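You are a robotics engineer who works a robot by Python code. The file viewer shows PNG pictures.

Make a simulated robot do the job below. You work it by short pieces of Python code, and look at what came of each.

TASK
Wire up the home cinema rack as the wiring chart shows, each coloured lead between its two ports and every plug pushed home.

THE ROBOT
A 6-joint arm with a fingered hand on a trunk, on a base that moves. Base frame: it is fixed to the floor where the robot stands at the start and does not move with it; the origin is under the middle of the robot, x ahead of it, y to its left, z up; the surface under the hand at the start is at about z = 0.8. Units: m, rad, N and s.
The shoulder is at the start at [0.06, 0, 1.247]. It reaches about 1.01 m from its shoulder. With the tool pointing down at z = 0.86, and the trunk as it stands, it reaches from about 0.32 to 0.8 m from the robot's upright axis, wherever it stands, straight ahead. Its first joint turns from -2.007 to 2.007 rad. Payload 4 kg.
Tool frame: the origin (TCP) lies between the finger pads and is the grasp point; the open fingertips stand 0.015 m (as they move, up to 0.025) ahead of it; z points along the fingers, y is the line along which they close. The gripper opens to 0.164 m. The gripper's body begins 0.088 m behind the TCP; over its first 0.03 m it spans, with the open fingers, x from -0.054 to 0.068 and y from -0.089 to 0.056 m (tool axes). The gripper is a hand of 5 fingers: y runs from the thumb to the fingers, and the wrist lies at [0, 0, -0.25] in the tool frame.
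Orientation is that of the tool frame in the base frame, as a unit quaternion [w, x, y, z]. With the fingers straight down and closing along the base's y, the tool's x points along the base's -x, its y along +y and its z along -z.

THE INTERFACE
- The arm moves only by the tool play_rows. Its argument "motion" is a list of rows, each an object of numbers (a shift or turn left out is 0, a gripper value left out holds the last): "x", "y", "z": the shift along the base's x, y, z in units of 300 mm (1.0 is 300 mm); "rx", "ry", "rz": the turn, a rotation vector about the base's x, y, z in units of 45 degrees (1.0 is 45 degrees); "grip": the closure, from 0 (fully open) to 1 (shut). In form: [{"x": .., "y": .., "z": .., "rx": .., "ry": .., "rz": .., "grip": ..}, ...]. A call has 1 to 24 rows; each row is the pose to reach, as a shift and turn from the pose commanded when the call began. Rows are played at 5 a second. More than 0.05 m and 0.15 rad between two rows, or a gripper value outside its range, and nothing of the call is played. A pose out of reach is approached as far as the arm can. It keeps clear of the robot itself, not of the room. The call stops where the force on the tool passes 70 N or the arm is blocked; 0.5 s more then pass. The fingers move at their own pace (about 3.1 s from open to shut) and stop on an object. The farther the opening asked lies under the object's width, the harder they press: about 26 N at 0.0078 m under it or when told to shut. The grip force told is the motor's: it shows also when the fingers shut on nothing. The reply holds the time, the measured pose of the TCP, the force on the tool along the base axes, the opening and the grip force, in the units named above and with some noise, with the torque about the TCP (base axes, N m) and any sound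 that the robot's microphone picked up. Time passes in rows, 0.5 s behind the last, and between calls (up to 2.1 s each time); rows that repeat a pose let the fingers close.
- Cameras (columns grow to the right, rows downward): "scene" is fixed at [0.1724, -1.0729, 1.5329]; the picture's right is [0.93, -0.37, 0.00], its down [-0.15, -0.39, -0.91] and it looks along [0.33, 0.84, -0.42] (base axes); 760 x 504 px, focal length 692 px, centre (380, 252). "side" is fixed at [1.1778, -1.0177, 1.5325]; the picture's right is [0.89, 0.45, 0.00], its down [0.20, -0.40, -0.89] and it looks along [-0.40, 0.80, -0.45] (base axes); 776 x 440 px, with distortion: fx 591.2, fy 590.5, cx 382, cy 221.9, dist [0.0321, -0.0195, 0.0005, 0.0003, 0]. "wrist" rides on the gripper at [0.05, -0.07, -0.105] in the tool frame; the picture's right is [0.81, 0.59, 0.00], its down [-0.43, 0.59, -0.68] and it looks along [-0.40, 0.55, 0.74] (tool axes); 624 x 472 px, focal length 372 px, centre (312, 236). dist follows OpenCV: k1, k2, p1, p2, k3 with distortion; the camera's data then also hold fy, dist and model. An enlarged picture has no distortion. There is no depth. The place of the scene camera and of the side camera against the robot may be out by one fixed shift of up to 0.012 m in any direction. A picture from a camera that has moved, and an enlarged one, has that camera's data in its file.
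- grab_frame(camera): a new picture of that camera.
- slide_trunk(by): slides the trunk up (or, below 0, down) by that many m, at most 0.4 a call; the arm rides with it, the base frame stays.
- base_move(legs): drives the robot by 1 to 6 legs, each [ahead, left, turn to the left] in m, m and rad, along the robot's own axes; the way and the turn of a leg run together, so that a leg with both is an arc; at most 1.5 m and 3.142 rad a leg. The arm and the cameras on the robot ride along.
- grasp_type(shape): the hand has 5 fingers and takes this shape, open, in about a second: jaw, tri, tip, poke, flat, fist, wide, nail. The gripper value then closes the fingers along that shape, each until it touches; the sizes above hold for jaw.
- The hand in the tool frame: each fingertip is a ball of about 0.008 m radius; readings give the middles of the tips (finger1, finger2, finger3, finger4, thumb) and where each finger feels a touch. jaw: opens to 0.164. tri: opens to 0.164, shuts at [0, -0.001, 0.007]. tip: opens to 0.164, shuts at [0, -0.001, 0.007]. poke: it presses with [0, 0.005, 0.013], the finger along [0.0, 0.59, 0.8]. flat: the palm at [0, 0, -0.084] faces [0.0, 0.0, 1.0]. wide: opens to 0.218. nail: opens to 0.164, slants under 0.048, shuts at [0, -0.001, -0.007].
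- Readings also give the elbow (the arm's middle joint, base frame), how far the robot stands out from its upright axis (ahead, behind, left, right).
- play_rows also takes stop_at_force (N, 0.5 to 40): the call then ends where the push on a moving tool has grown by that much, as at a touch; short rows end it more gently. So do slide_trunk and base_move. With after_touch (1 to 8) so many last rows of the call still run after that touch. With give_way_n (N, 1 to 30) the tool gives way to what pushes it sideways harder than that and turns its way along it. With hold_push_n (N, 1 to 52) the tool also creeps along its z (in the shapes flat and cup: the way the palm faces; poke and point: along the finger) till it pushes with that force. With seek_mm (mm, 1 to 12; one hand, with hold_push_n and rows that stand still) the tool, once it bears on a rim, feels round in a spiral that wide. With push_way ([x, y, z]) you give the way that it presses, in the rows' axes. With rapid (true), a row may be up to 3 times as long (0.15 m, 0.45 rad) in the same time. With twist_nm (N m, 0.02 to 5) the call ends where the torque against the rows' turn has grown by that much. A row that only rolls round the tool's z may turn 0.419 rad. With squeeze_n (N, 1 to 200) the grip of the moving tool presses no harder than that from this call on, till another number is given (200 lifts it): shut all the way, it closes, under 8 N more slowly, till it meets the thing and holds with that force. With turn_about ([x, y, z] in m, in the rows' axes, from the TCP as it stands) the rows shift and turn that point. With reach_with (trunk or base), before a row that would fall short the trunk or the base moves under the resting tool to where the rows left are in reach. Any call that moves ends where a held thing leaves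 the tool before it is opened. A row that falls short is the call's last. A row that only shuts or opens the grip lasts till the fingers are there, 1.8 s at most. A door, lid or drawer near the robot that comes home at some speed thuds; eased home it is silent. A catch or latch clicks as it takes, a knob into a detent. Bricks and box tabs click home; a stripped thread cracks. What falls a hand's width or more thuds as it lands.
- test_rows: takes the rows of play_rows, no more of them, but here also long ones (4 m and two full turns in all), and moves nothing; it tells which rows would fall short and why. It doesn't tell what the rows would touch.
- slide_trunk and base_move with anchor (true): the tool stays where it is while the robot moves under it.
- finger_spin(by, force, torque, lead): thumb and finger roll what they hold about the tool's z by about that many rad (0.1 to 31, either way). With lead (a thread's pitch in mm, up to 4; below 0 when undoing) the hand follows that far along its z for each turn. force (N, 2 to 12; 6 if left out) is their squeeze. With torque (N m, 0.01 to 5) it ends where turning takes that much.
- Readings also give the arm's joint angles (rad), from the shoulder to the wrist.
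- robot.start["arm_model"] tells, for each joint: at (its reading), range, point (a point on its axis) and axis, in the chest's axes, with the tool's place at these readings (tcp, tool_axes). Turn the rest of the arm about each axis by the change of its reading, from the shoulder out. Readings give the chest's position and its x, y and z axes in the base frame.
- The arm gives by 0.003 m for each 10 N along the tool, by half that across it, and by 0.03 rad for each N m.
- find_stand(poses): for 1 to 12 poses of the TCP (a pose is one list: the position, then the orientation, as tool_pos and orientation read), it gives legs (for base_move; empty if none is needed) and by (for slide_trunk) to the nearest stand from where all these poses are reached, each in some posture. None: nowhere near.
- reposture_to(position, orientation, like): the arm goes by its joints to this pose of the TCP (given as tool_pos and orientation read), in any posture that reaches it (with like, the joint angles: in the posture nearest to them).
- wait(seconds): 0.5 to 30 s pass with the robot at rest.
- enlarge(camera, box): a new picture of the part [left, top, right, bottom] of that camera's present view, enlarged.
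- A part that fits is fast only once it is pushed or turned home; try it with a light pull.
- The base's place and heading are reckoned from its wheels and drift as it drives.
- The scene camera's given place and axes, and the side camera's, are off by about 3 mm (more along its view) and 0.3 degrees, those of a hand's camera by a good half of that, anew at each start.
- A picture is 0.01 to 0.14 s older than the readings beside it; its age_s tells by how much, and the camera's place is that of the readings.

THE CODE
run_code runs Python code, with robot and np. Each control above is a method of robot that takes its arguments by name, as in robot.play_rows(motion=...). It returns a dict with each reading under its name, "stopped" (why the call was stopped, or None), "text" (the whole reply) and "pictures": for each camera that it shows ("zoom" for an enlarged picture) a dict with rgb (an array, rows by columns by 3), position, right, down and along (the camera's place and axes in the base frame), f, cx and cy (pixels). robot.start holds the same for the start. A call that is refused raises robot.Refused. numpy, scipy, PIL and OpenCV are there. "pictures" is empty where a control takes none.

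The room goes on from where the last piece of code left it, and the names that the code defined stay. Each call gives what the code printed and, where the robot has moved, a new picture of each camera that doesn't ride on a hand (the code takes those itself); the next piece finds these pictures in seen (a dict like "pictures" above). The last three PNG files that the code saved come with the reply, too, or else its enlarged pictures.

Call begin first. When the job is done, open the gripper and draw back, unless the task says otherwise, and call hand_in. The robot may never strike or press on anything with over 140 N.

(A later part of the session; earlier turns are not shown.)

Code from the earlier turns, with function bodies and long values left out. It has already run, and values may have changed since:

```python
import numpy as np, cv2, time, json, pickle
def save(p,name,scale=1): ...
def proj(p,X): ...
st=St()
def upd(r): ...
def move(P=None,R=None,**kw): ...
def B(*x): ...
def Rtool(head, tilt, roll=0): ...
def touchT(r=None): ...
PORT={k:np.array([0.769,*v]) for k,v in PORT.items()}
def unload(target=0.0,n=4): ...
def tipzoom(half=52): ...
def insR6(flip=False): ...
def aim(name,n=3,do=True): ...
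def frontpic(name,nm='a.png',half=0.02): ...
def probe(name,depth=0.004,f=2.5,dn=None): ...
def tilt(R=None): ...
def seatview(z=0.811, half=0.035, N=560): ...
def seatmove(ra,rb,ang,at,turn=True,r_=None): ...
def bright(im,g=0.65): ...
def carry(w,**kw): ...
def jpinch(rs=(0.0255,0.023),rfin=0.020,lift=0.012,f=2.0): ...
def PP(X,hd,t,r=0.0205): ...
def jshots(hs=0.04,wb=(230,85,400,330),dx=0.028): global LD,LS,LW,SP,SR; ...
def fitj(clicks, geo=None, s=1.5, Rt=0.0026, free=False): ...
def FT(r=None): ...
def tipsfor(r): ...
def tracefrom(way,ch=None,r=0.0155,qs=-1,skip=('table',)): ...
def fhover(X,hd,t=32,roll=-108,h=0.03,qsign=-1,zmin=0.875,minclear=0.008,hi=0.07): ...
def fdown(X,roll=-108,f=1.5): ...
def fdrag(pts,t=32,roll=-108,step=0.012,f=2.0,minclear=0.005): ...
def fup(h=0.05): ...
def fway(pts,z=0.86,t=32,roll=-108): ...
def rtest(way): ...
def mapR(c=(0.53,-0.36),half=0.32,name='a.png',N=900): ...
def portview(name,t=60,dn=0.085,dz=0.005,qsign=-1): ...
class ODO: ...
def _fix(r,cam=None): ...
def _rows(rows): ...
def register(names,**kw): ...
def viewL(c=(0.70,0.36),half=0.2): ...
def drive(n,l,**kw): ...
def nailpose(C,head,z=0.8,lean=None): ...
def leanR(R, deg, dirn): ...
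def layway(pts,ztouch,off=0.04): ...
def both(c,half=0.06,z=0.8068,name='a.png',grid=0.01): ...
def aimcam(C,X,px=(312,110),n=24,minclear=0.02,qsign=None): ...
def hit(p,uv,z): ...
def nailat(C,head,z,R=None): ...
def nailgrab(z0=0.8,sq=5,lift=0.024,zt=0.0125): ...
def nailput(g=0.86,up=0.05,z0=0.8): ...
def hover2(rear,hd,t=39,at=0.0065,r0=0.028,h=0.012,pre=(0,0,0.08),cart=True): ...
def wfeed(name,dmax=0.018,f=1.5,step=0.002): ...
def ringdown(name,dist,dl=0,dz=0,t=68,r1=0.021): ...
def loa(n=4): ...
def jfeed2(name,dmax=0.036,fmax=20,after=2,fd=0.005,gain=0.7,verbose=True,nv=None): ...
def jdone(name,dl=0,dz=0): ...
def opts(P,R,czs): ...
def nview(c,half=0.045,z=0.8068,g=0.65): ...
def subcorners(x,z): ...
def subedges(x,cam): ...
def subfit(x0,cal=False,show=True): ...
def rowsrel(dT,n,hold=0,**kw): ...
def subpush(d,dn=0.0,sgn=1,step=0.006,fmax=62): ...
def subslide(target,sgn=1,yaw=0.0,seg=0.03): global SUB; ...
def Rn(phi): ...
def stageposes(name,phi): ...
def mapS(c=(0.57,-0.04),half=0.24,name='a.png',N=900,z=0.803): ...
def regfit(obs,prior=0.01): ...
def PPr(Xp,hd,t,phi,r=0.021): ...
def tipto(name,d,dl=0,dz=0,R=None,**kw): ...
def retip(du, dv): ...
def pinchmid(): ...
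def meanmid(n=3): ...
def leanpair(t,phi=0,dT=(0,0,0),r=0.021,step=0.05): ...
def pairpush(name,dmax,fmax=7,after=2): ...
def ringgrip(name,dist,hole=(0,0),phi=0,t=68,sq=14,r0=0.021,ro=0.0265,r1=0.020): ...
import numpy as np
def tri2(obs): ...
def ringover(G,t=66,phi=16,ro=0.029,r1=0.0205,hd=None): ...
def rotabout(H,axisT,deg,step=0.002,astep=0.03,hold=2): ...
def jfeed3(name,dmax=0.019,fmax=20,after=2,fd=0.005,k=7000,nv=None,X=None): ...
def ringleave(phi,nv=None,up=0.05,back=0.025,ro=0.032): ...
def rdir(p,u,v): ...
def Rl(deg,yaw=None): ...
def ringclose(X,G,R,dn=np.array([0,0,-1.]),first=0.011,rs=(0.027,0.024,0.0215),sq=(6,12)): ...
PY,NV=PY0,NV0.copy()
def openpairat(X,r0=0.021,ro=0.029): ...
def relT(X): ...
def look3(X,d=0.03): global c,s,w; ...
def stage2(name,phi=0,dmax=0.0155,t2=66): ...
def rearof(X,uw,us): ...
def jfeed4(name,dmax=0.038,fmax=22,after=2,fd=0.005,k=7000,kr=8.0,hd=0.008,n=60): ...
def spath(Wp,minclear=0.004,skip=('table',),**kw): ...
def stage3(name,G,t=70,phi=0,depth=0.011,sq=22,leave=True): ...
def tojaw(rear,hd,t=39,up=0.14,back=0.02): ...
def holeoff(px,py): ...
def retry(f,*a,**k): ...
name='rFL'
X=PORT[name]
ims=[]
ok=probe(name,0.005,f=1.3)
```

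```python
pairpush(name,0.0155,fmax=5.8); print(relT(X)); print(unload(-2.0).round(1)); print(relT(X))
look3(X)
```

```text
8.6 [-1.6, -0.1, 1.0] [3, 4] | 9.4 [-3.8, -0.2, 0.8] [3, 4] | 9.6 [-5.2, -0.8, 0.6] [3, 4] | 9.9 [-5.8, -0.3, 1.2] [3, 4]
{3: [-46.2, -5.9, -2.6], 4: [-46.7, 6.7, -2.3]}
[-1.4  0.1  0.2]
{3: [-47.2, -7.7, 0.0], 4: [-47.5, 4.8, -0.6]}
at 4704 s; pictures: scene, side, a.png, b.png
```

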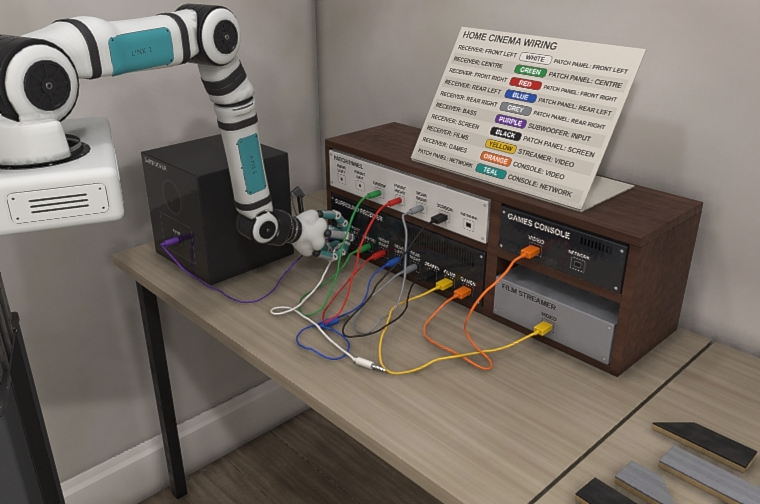

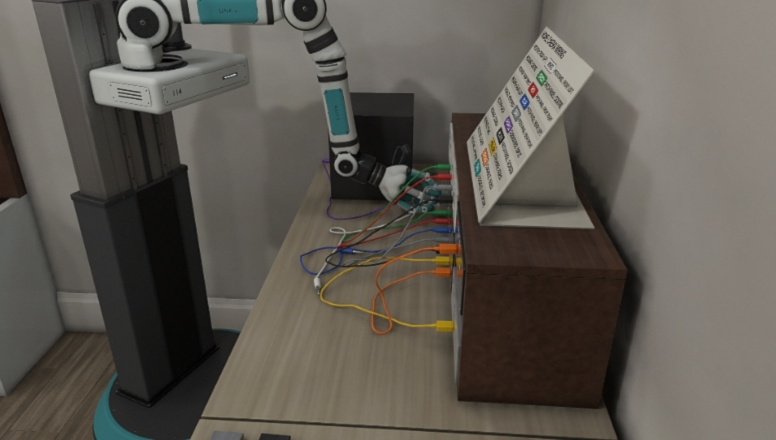

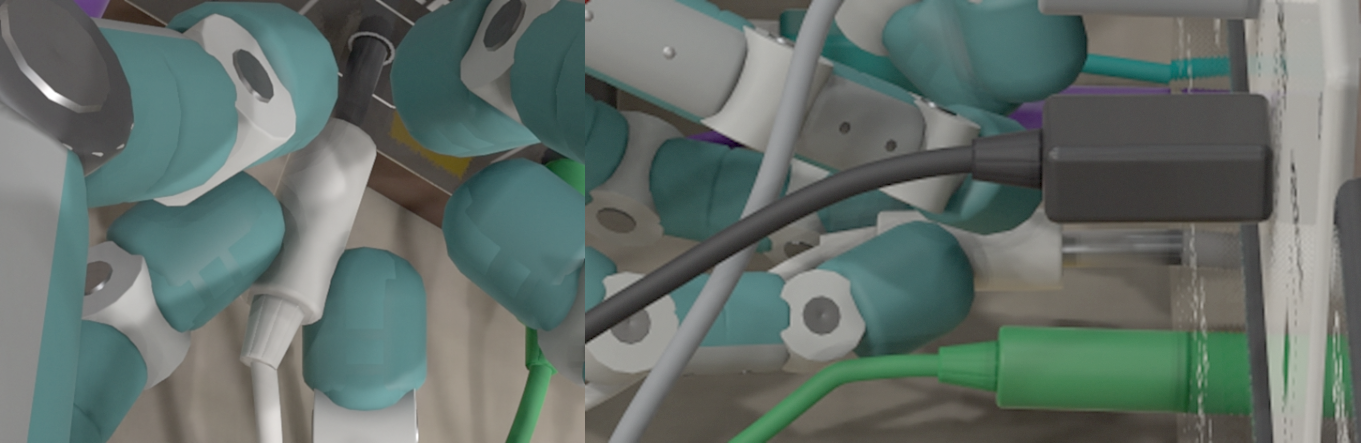

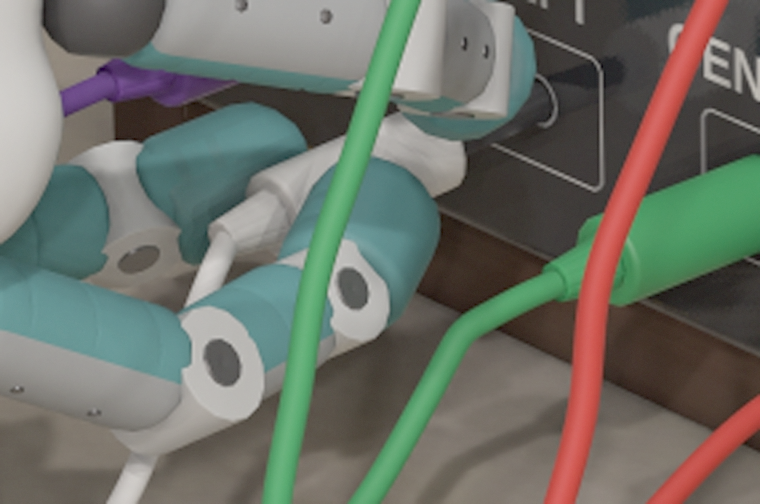

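```python
openpairat(X); look3(X)
```

```text
[-0.5 -0.1 -0.1] [3, 4] |  [-0.1 -0.4  0.9] [3, 4] |  [ 0.4 -0.3  0.7] [] | [[-24.8, 0.0, 46.1], [-32.8, -27.5, 29.8], [-46.1, -16.2, -0.8], [-47.6, 18.0, -1.6], [-33.2, 27.6, 29.5]]
at 4706 s; pictures: scene, side, a.png, b.png
```

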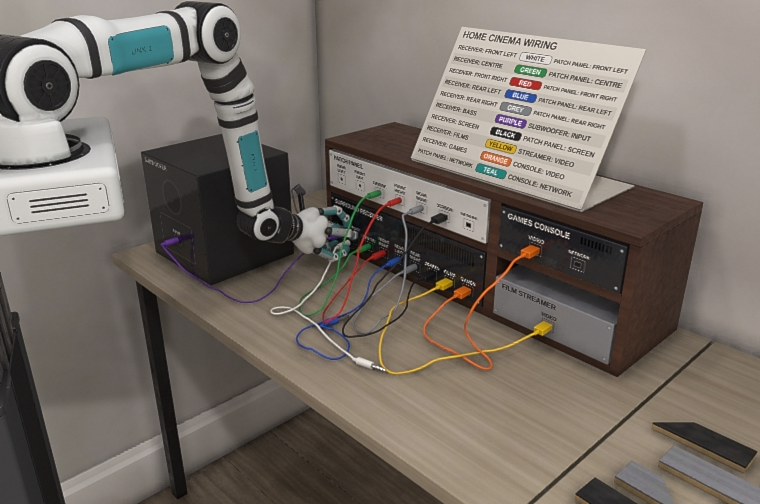

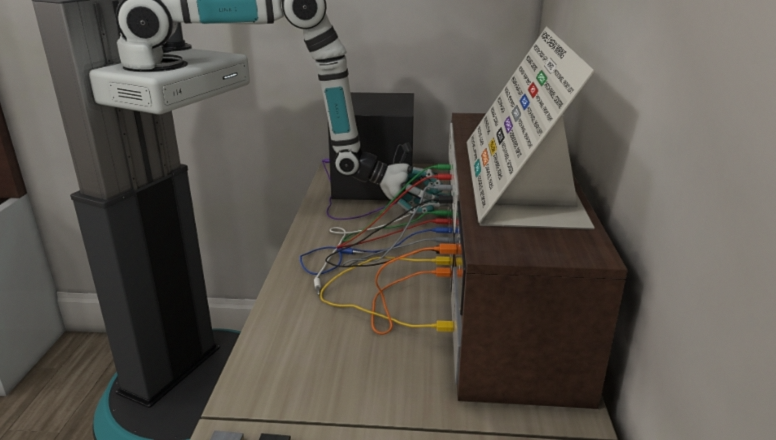

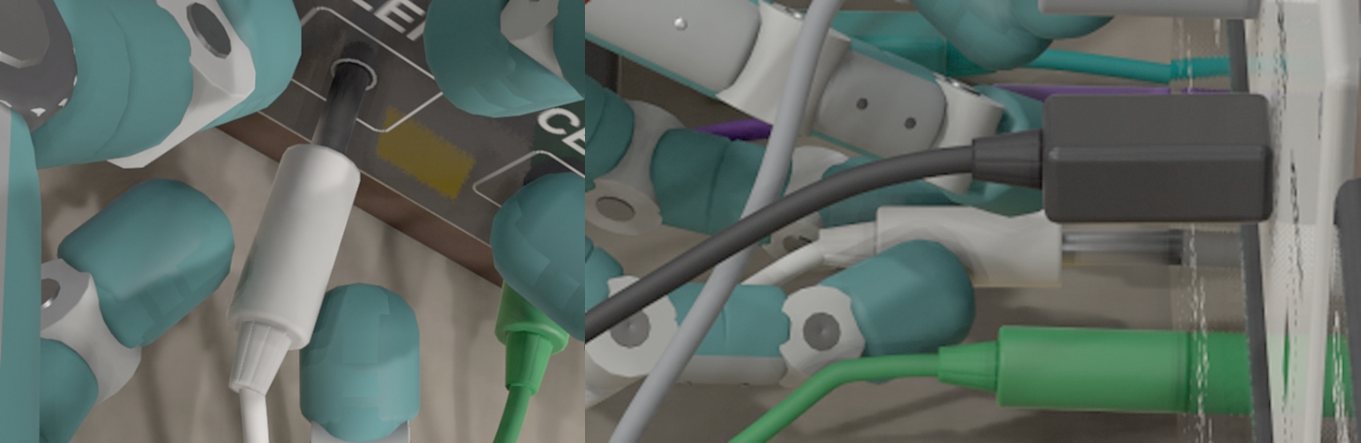

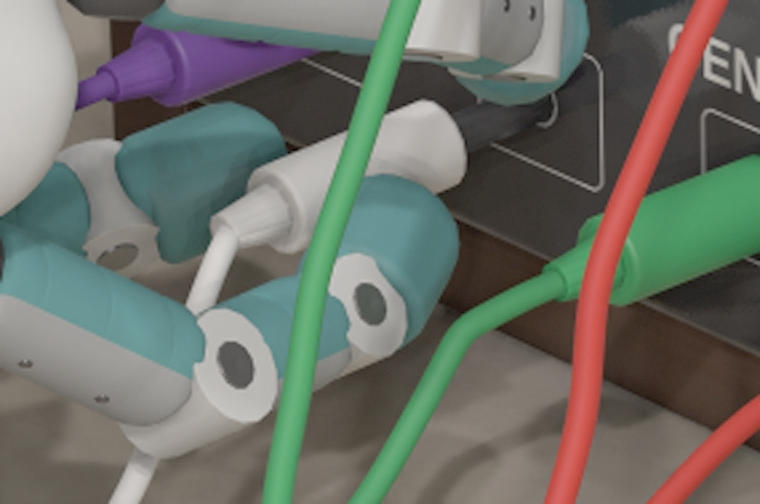

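```python
Xr=rearof(X,(268,328),(878,246)); Xf_=rearof(X,(321,166),(1061,247))
G=(0.65*Xr+0.35*Xf_); print(G*1000)
ok=stage3(name,[-0.0405,G[1],G[2]],t=65,phi=0,depth=0.0095); print(ok)
```

```text
rear [-52.2  -0.4  -2.6]
rear [-20.3  -0.2  -1.8]
[-41.0661  -0.3292  -2.306 ]
0.41 {'pl_rBASS': (0.004, 'knuckle'), 'pl_rC': (0.004, 'knuckle')}
[ 0.3 -0.4 -0.3] []
[ 0.1 -0.  -0.1] [] [[-45.8, -15.8, -12.8], [-46.8, 14.5, -12.9]]
[0.1 0.  0.2] [] [[-45.6, -12.0, -14.9], [-45.6, 13.6, -13.5]]
[-0.2 -0.3 -0. ] [] [[-47.0, -10.9, -16.6], [-47.1, 11.9, -16.3]]
off [-0.4 -0.8 -0.7]
0.006 5.8 [-1.3 -0.   1.5] {1: [-31.7, -0.4, 4.6], 2: [-36.2, -7.2, 0.2], 3: [-42.7, -4.5, -9.4], 4: [-42.9, 3.8, -8.6], 5: [-36.5, 5.5, -0.6]}
0.0061 11.7 [-1.3 -1.   2.9] {1: [-30.9, -0.6, 5.1], 2: [-36.2, -6.6, 0.1], 3: [-41.6, -4.6, -6.8], 4: [-41.5, 4.6, -7.7], 5: [-37.5, 6.1, 0.2]}
9.6 [-0.8, 0.0, 4.6] [0.01, 0.0] | 8.9 [0.4, -0.3, 3.3] [-0.03, 0.03] | 8.9 [0.5, 0.2, 3.4] [0.0, -0.03] | 8.8 [0.1, 0.1, 3.4] [0.04, 0.0] | 8.6 [-0.0, -1.0, 2.3] [-0.02, 0.04] | 8.8 [-1.3, 0.4, 3.9] [0.01, -0.03] | 8.8 [-0.6, -0.2, 2.4] [-0.04, 0.01] | 8.9 [-1.6, -0.5, 2.5] [-0.0, 0.04] | 10.6 [-2.2, -0.5, 2.4] [-0.03, -0.03] | 10.8 [-2.6, 0.4, 1.7] [0.0, -0.02] | 11.3 [-3.3, 0.1, 2.2] [0.01, -0.02] | 13.6 [-4.6, -0.4, 0.6] [-0.05, 0.03] | 14.2 [-3.7, -0.3, 1.4] [-0.05, 0.05] | 15.2 [-3.9, -0.5, 1.7] [-0.0, 0.01] | 15.7 [-4.8, -0.5, 0.8] [-0.04, 0.02] | 15.8 [-5.3, -1.0, 1.0] [-0.05, 0.02] | 17.1 [-4.0, -1.2, 1.8] [-0.0, 0.04] | 17.1 [-5.0, -1.1, 1.2] [-0.07, 0.07] | 19.3 [-5.1, -0.4, 1.0] [-0.06, -0.01] | 19.9 [-6.8, -1.0, 1.3] [-0.04, 0.06] | 19.8 [-8.3, -0.3, 1.7] [0.01, 0.03] | 19.8 [-8.5, -1.4, 1.4] [-0.07, 0.02] | 20.0 [-10.3, -0.8, 1.9] [-0.05, 0.01] | 20.5 [-11.3, -0.4, 1.4] [0.01, -0.02] | 23.1 [-10.1, -0.2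, 1.5] [-0.01, -0.01] | 23.7 [-9.5, -1.5, 1.9] [-0.02, 0.05] | 23.5 [-10.3, -1.0, 2.1] [0.01, 0.01] | 26.6 [-9.3, -1.2, 1.3] [-0.01, -0.01] | 27.1 [-9.3, -1.6, 2.0] [0.02, 0.03] | 26.7 [-9.5, -1.1, 1.4] [-0.05, -0.02] | 30.5 [-8.8, -1.3, 1.8] [0.04, 0.01] | 30.5 [-9.1, -1.4, 0.9] [-0.02, 0.02]['heard: snap'] | 30.2 [-9.8, -1.0, 0.8] [-0.0, 0.02] | 30.3 [-9.9, -1.4, 0.8] [-0.0, 0.02] snap tilt 67.5
{1: [-12.0, -0.1, 8.3], 2: [-16.0, -7.7, 3.5], 3: [-21.2, -4.5, -3.6], 4: [-20.4, 3.2, -3.4], 5: [-15.4, 5.0, 2.8]}
unloaded [-0.6 -2.6 -3. ]
[-0.1 -1.3 -1.3] []
[ 0.   0.  -0.1] []
[ 0.1 -0.1  0. ] []
[ 0.1 -0.1 -0. ] []
[ 0.2 -0.3 -0.5] []
[ 0.2 -0.3 -0.1] []
True
at 4756 s; pictures: scene, side, b.png
```

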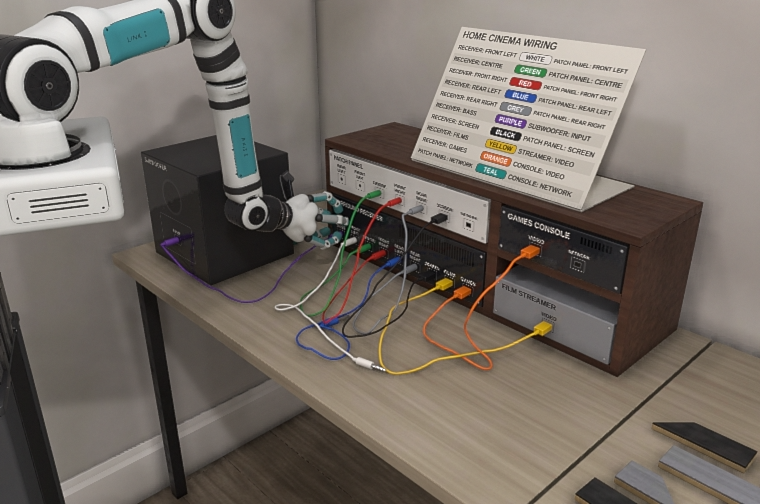

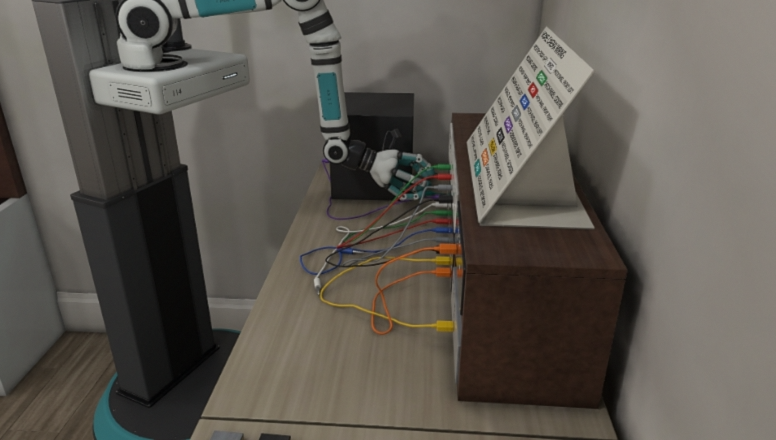

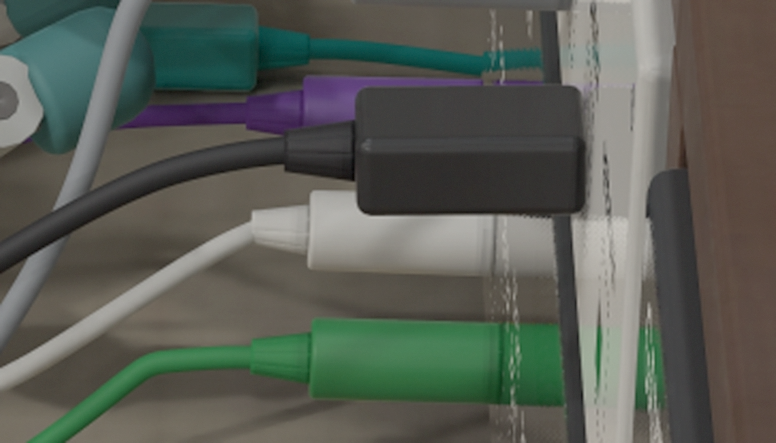

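```python
spath([(st.P-NV*0.04+[0,0,0.02],st.R),(B(0.60,0.08,1.0),Rtool(0,52,-72)),(B(0.54,0.03,1.05),Rtool(-15,45,-72))],step=0.015)
mapS((0.53,-0.1),0.22,'a.png'); both((0.46,-0.27),0.06,name='b.png')
```

```text
[0.2 1.  0.9] []  | [ 0.6 -0.4 -0.1] []  | [ 0.3 -0.3  0.5] []  |
at 4761 s; pictures: scene, side, a.png, b.png
```

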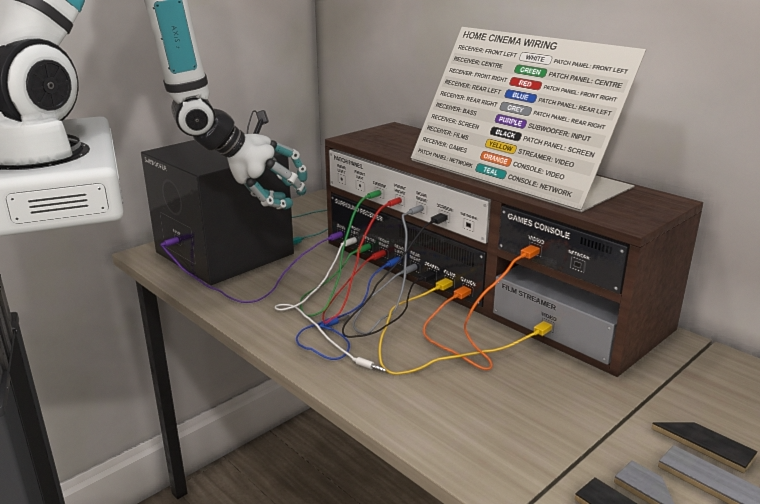

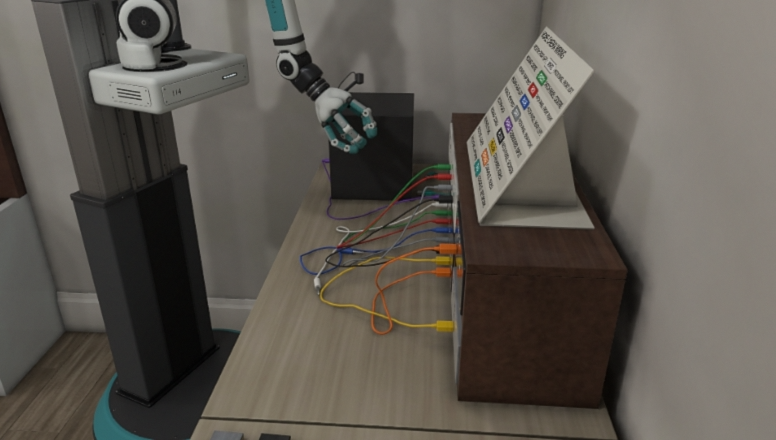

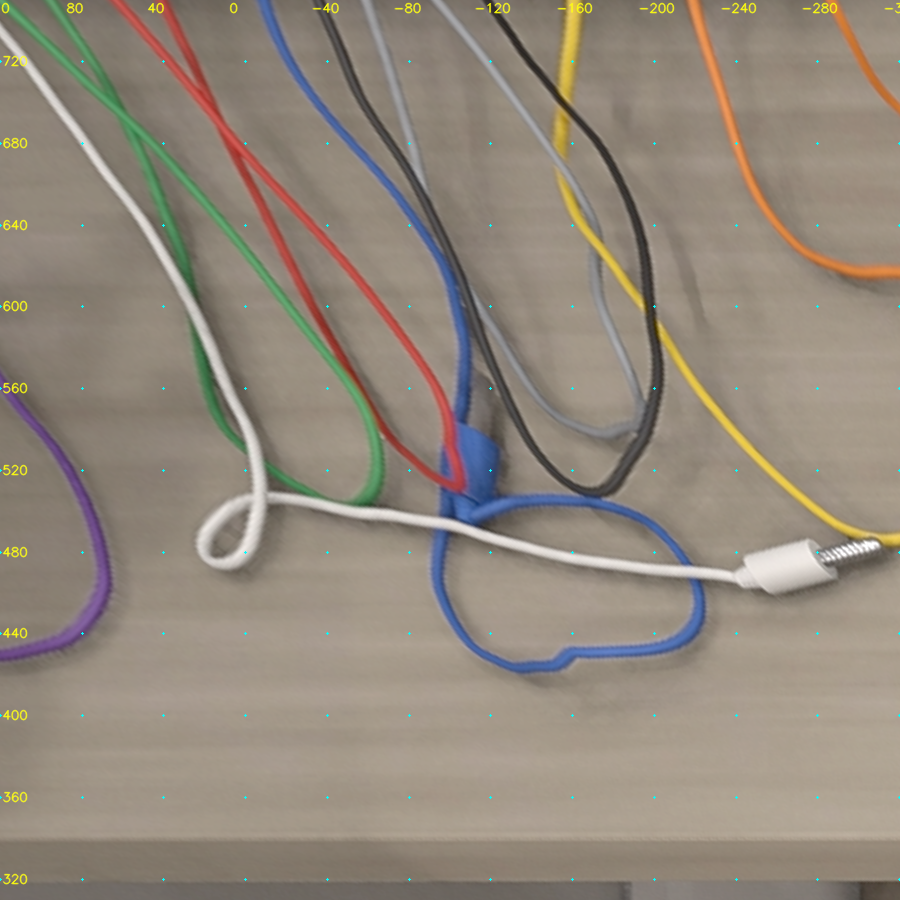

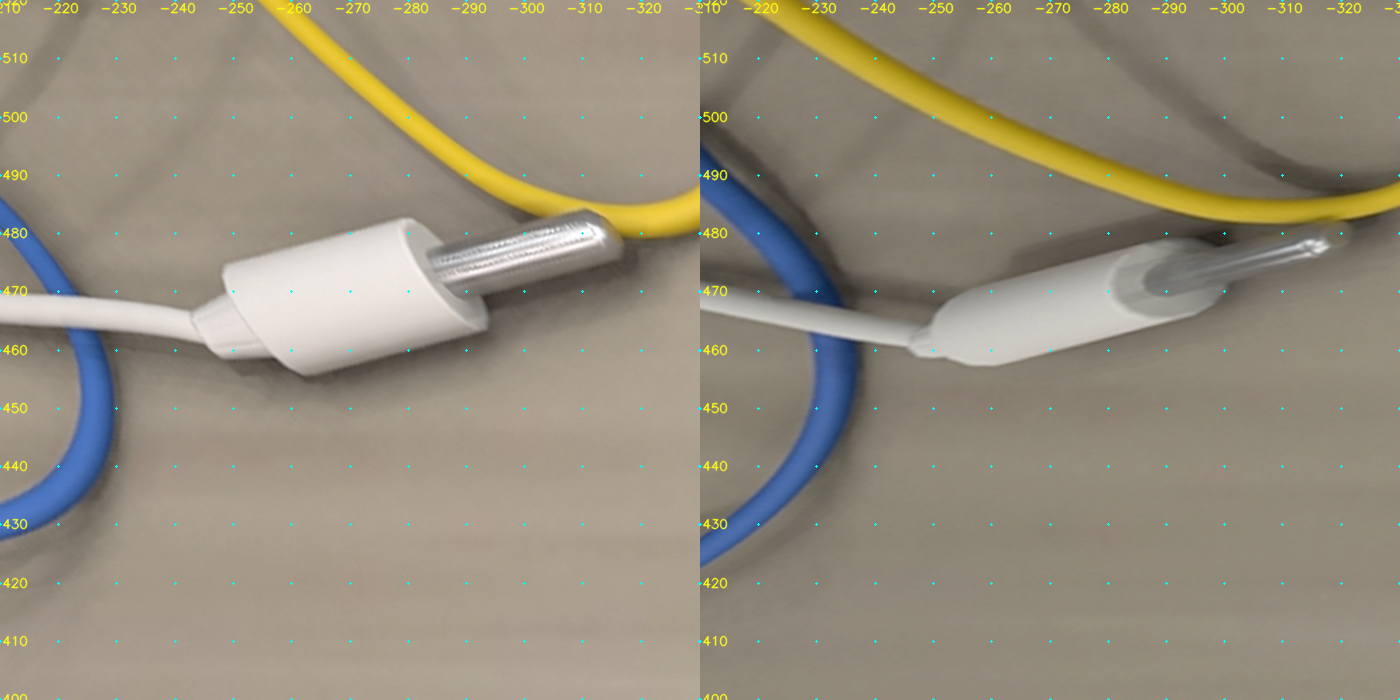

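```python
P_,R_=PP((0.464,-0.262,0.808),-75.5,39,0.028)
spath([(B(0.47,-0.12,1.04),Rtool(-45,42,-72)),(P_+[0,0,0.14],R_)],step=0.02)
hover2((0.464,-0.258),-75.5,at=0.0075); print(FT())
```

```text
[-0.6 -0.4 -0.7] []  | [-0.4  0.5  0.6] []  | 
[ 0.4646 -0.2626  0.8186] [-0.119, 1.187, 0.0, 1.948, 1.063, -0.684, 1.874]
[ 0.086   0.1594 -0.04  ]
at 4768 s; pictures: scene, side, a.png
```

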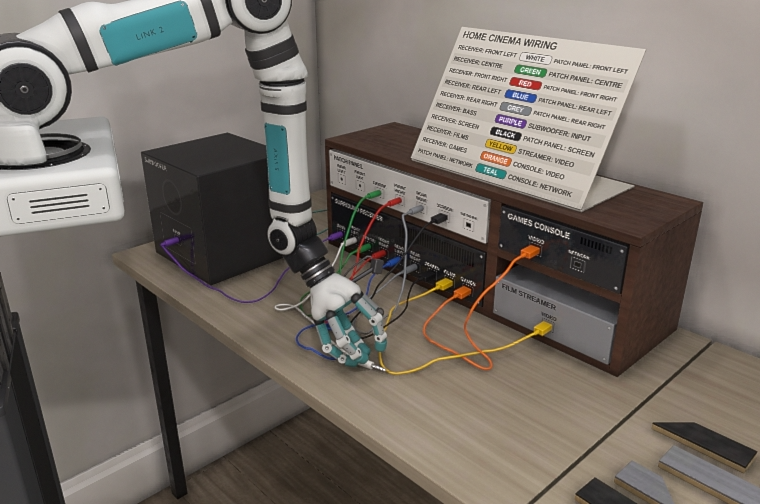

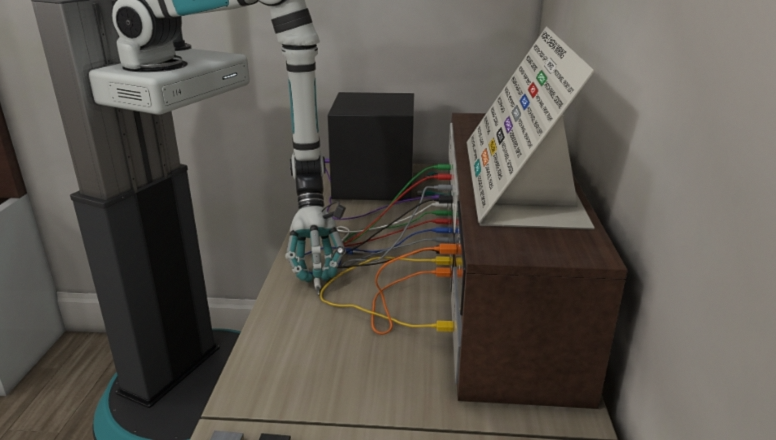

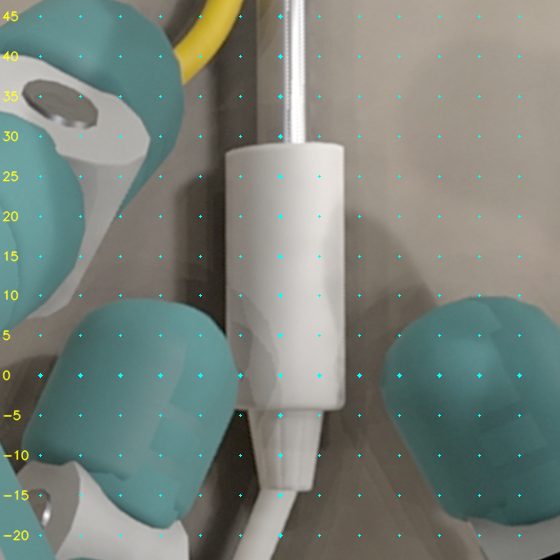

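```python
print(st.r['opening'])
seatmove(-0.0033,-0.0007,0.2,0.0075)
jpinch(rs=(0.028,0.0255,),rfin=0.021,lift=0.008)
save(bright(seatview(0.815)),'a.png')
```

```text
0.0427
[-0.2  0.4  2.1] [0.8089 0.8088] {3: [0.4498, -0.2676, 0.8003], 4: [0.4833, -0.2586, 0.8005]}
0.028 [ 0.2 -0.5  2.2] [0.8093 0.8088] {3: [0.4503, -0.2693, 0.8002], 4: [0.4804, -0.2613, 0.8007]}
0.0255 [-0.2  0.6  3.5] [0.8092 0.8095] {3: [0.4532, -0.2702, 0.8013], 4: [0.4788, -0.2633, 0.801]}
lift {3: [0.4598, -0.2732, 0.8162], 4: [0.4737, -0.2695, 0.8159]} [[19.0, -6.1, 5.8], [12.6, 17.0, 6.7], [-11.3, 17.2, 7.0], [-19.2, -6.4, 7.9], [0.5, -21.2, 6.8]]
at 4783 s; pictures: scene, side, a.png
```

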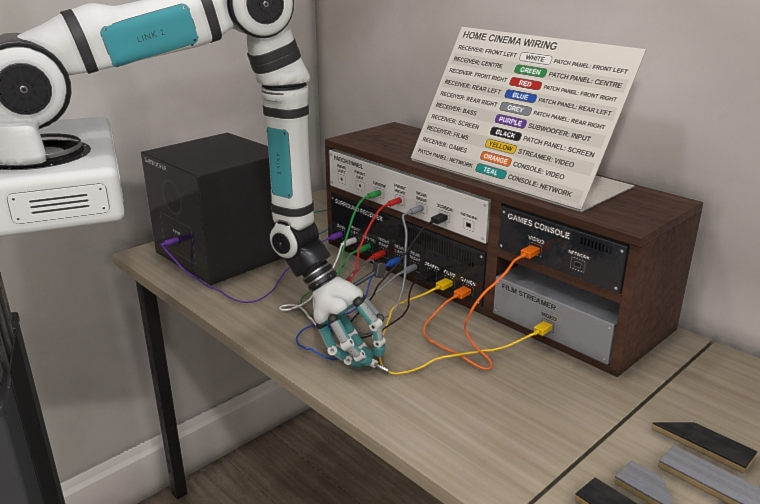

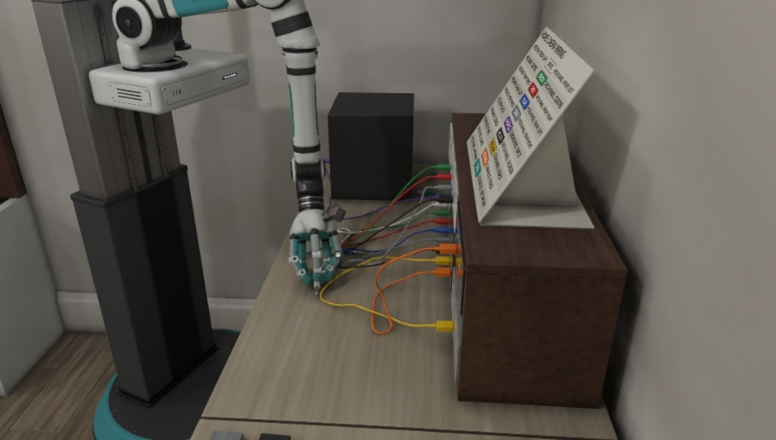

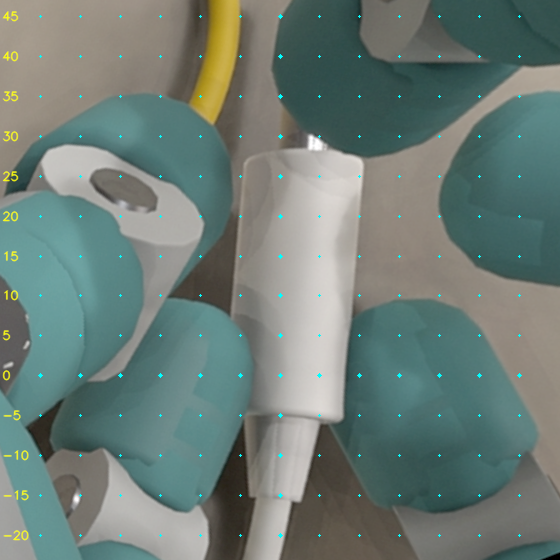

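```python
name='pFL'; X=PORT[name]
carry([PP((0.45,-0.25,0.87),-72,39,0.021),PP((0.42,-0.16,0.94),-55,39,0.021),PP((0.44,-0.03,0.99),-30,39,0.021),PP((0.52,0.05,1.02),-8,39,0.021),PP((0.60,0.07,1.01),0,39,0.021),PP(X+[-0.082,0,0.003],0,39,0.021)])
print(touchT(),FT()); jshots(hs=0.045)
```

```text
Traceback (most recent call last):
  File "code551", line 2, in <module>
    carry([PP((0.45,-0.25,0.87),-72,39,0.021),PP((0.42,-0.16,0.94),-55,39,0.021),PP((0.44,-0.03,0.99),-30,39,0.021),PP((0.52,0.05,1.02),-8,39,0.021),PP((0.60,0.07,1.01),0,39,0.021),PP(X+[-0.082,0,0.003],0,39,0.021)])
    ~~~~~^^^^^^^^^^^^^^^^^^^^^^^^^^^^^^^^^^^^^^^^^^^^^^^^^^^^^^^^^^^^^^^^^^^^^^^^^^^^^^^^^^^^^^^^^^^^^^^^^^^^^^^^^^^^^^^^^^^^^^^^^^^^^^^^^^^^^^^^^^^^^^^^^^^^^^^^^^^^^^^^^^^^^^^^^^^^^^^^^^^^^^^^^^^^^^^^^^^^^^^^^^^^^^^
  File "code162", line 8, in carry
    try: go([p],quiet=True,**k); break
         ~~^^^^^^^^^^^^^^^^^^^^
Exception: bad path {'q': array([-0.64,  0.62,  0.  ,  2.55,  0.76, -0.71,  1.92]), 'margin': 0.01, 'maxstep': 0.04, 'err': 0.0, 'clear': {}}
at 4787 s; pictures: scene, side
```

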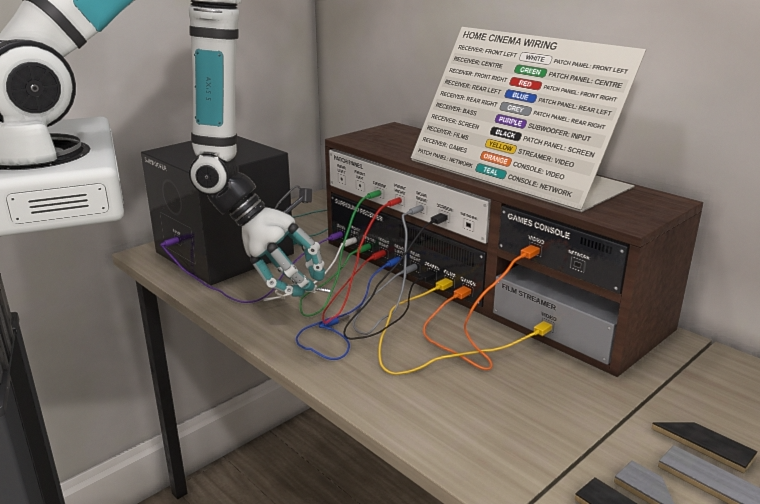

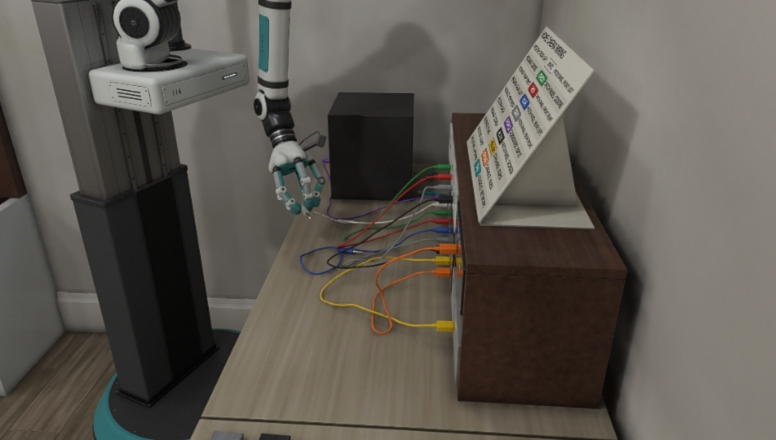

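```python
carry([PP((0.48,-0.05,0.98),-30,39,0.021),PP((0.54,0.04,1.01),-8,39,0.021),PP((0.61,0.07,1.01),0,39,0.021),PP(X+[-0.082,0,0.003],0,39,0.021)])
print(touchT(),FT()); jshots(hs=0.045)
```

```text
{3: [0.6851, 0.0644, 0.9921], 4: [0.6853, 0.0787, 0.9927]} [-0.1118 -0.1166 -0.44  ]
at 4796 s; pictures: scene, side, a.png
```

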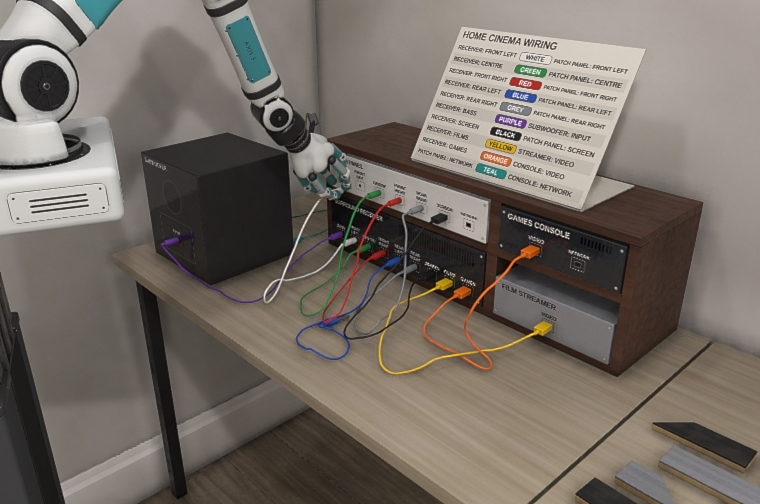

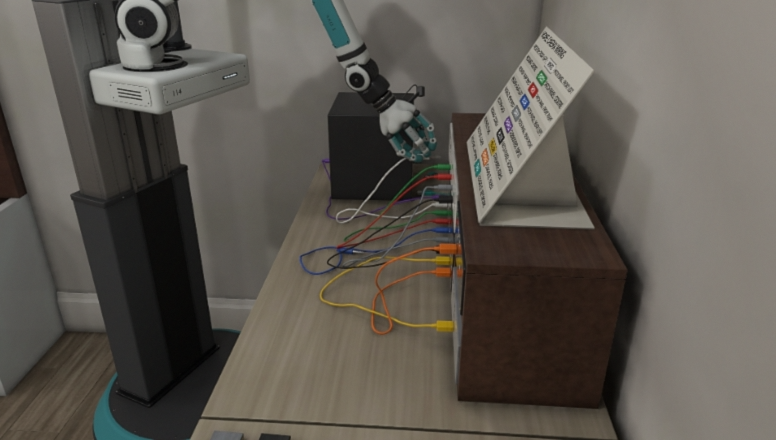

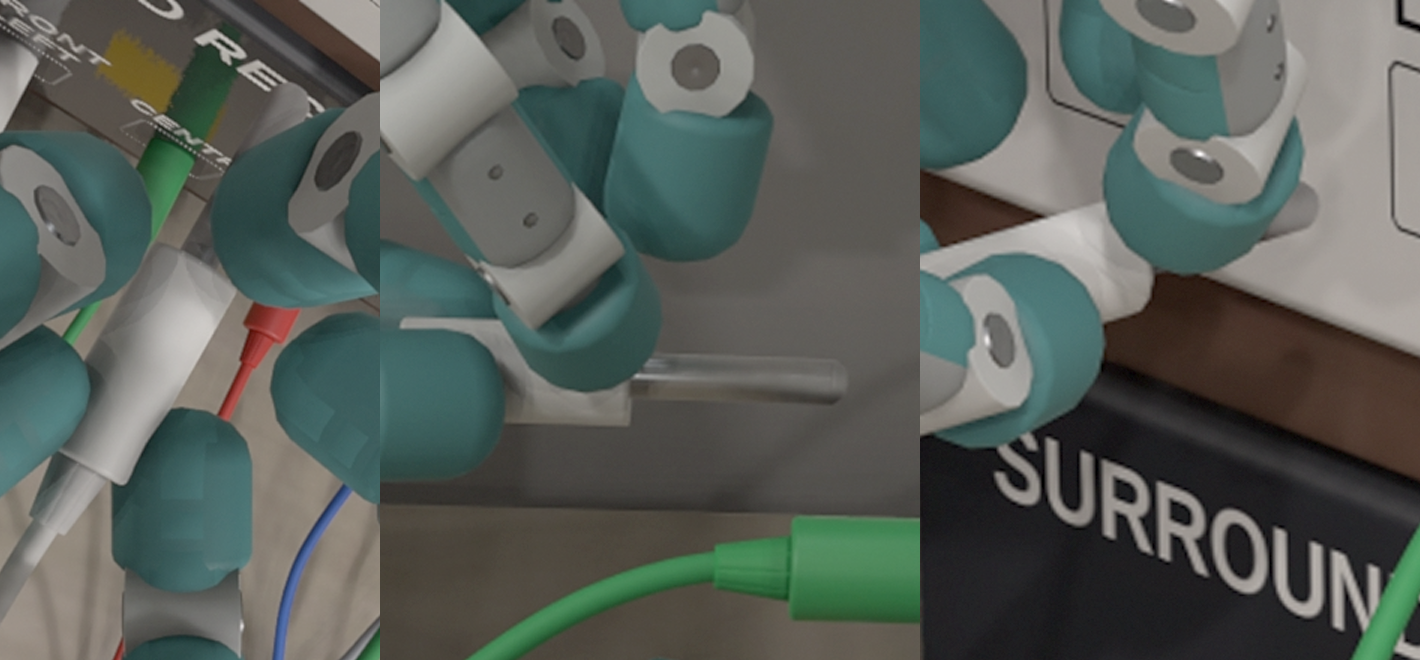

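```python
fitj({'w':{'T':(296,92),'f':(197,272),'r':(93,467),'e':(50,523)},'d':{'T':(847,383),'a':(660,377),'a2':(500,371)},'s':{'a':(1125,252),'a2':(1300,207)}})
Rins=Rl(-2)@insR6(); print(tilt(Rins)); tipto(name,0.008,R=Rins); m=aim(name,n=2,do=False); frontpic(name)
```

```text
tip T [0.742  0.0709 0.9915] tool [ 0.0246 -0.0094  0.044 ] d [ 0.7526 -0.2057  0.6256] yaw,pitch [-2.1  0.2] sd [0.36 0.23 0.67] [0.5 0.4]
geo [30.  31.5 11. ] camshift [ 1.1 -0.2 -0.1 -0.4] res 3.1 1.21 ins tilt 38.9
tips behind pin tip [28.8 37.8 56.4 56.7 38.9]
40.91762743230639
tip [-7.6  2.2 -1.1] [0.4 0.1 0. ] [3, 4] 
aim dn,dl,dz [[7.9, -0.1, 0.4], [7.8, -0.2, 0.4]] score 0.41 size [27.87 21.79]
at 4799 s; pictures: scene, side, a.png
```

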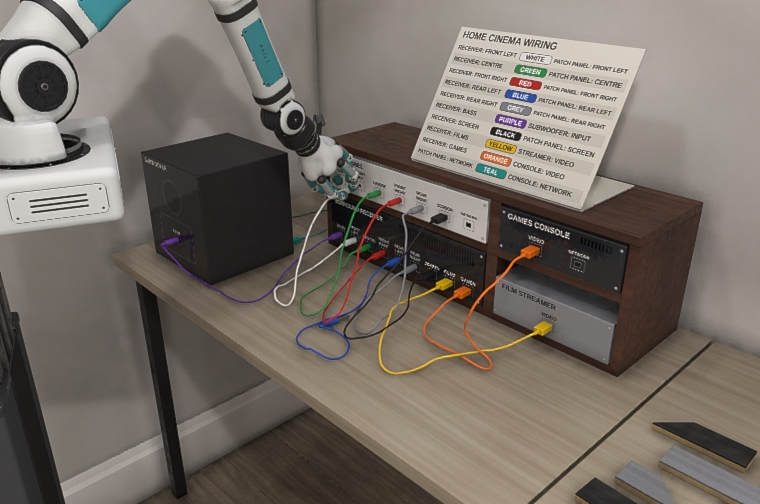

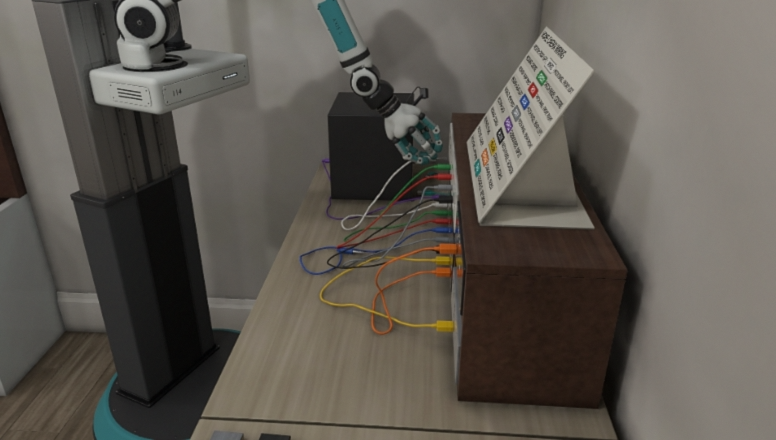

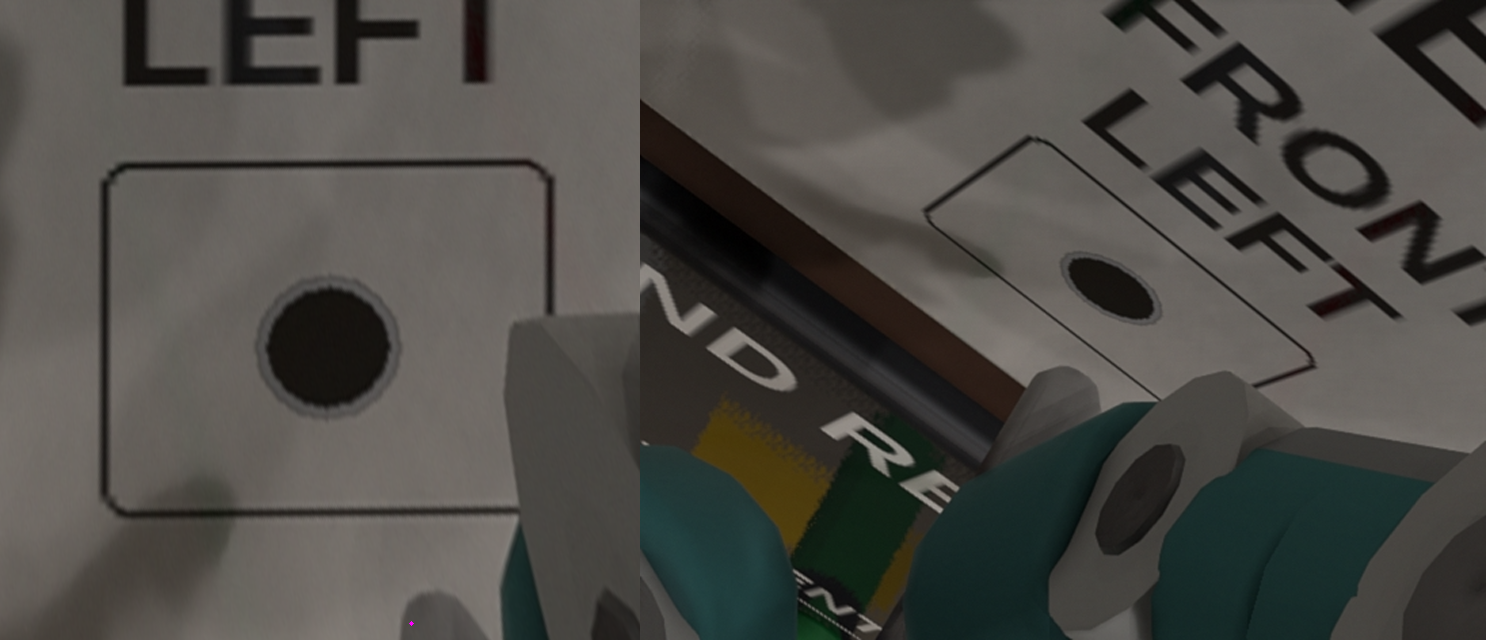

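```python
o=holeoff(328,346)
move(st.P+B(0,(o[0]+m[1])/2+0.0008,(o[1]+m[2])/2+0.0003),hold=2,quiet=True)
ok=probe(name,0.005,f=1.3)
if ok: wfeed(name,0.011)
frontpic(name)
```

```text
hole off [-0.2 -0.1] dn 7.8
-3.0 [-0.2 -0.3 -0.2] [] | -2.0 [ 0.  -0.1 -0.4] [] | -1.0 [-0.1 -0.1 -0.3] [] | -0.0 [ 0.  -0.1 -0.2] [] | 1.0 [-0.2 -0.2 -0.3] [] | 2.0 [-0.4  0.5 -0.2] [] | 3.0 [ 0.2  0.1 -0.3] [] | 4.0 [-0.1  0.1 -0.1] [] | 5.0 [-0.2 -0.1 -0.3] [] | free
7.8 [0.1, -0.1, 0.1] [3, 4] | 8.2 [-0.2, -0.2, -0.6] [3, 4] | 8.1 [-2.2, -0.4, 0.7] [3, 4]
at 4811 s; pictures: scene, side, a.png
```

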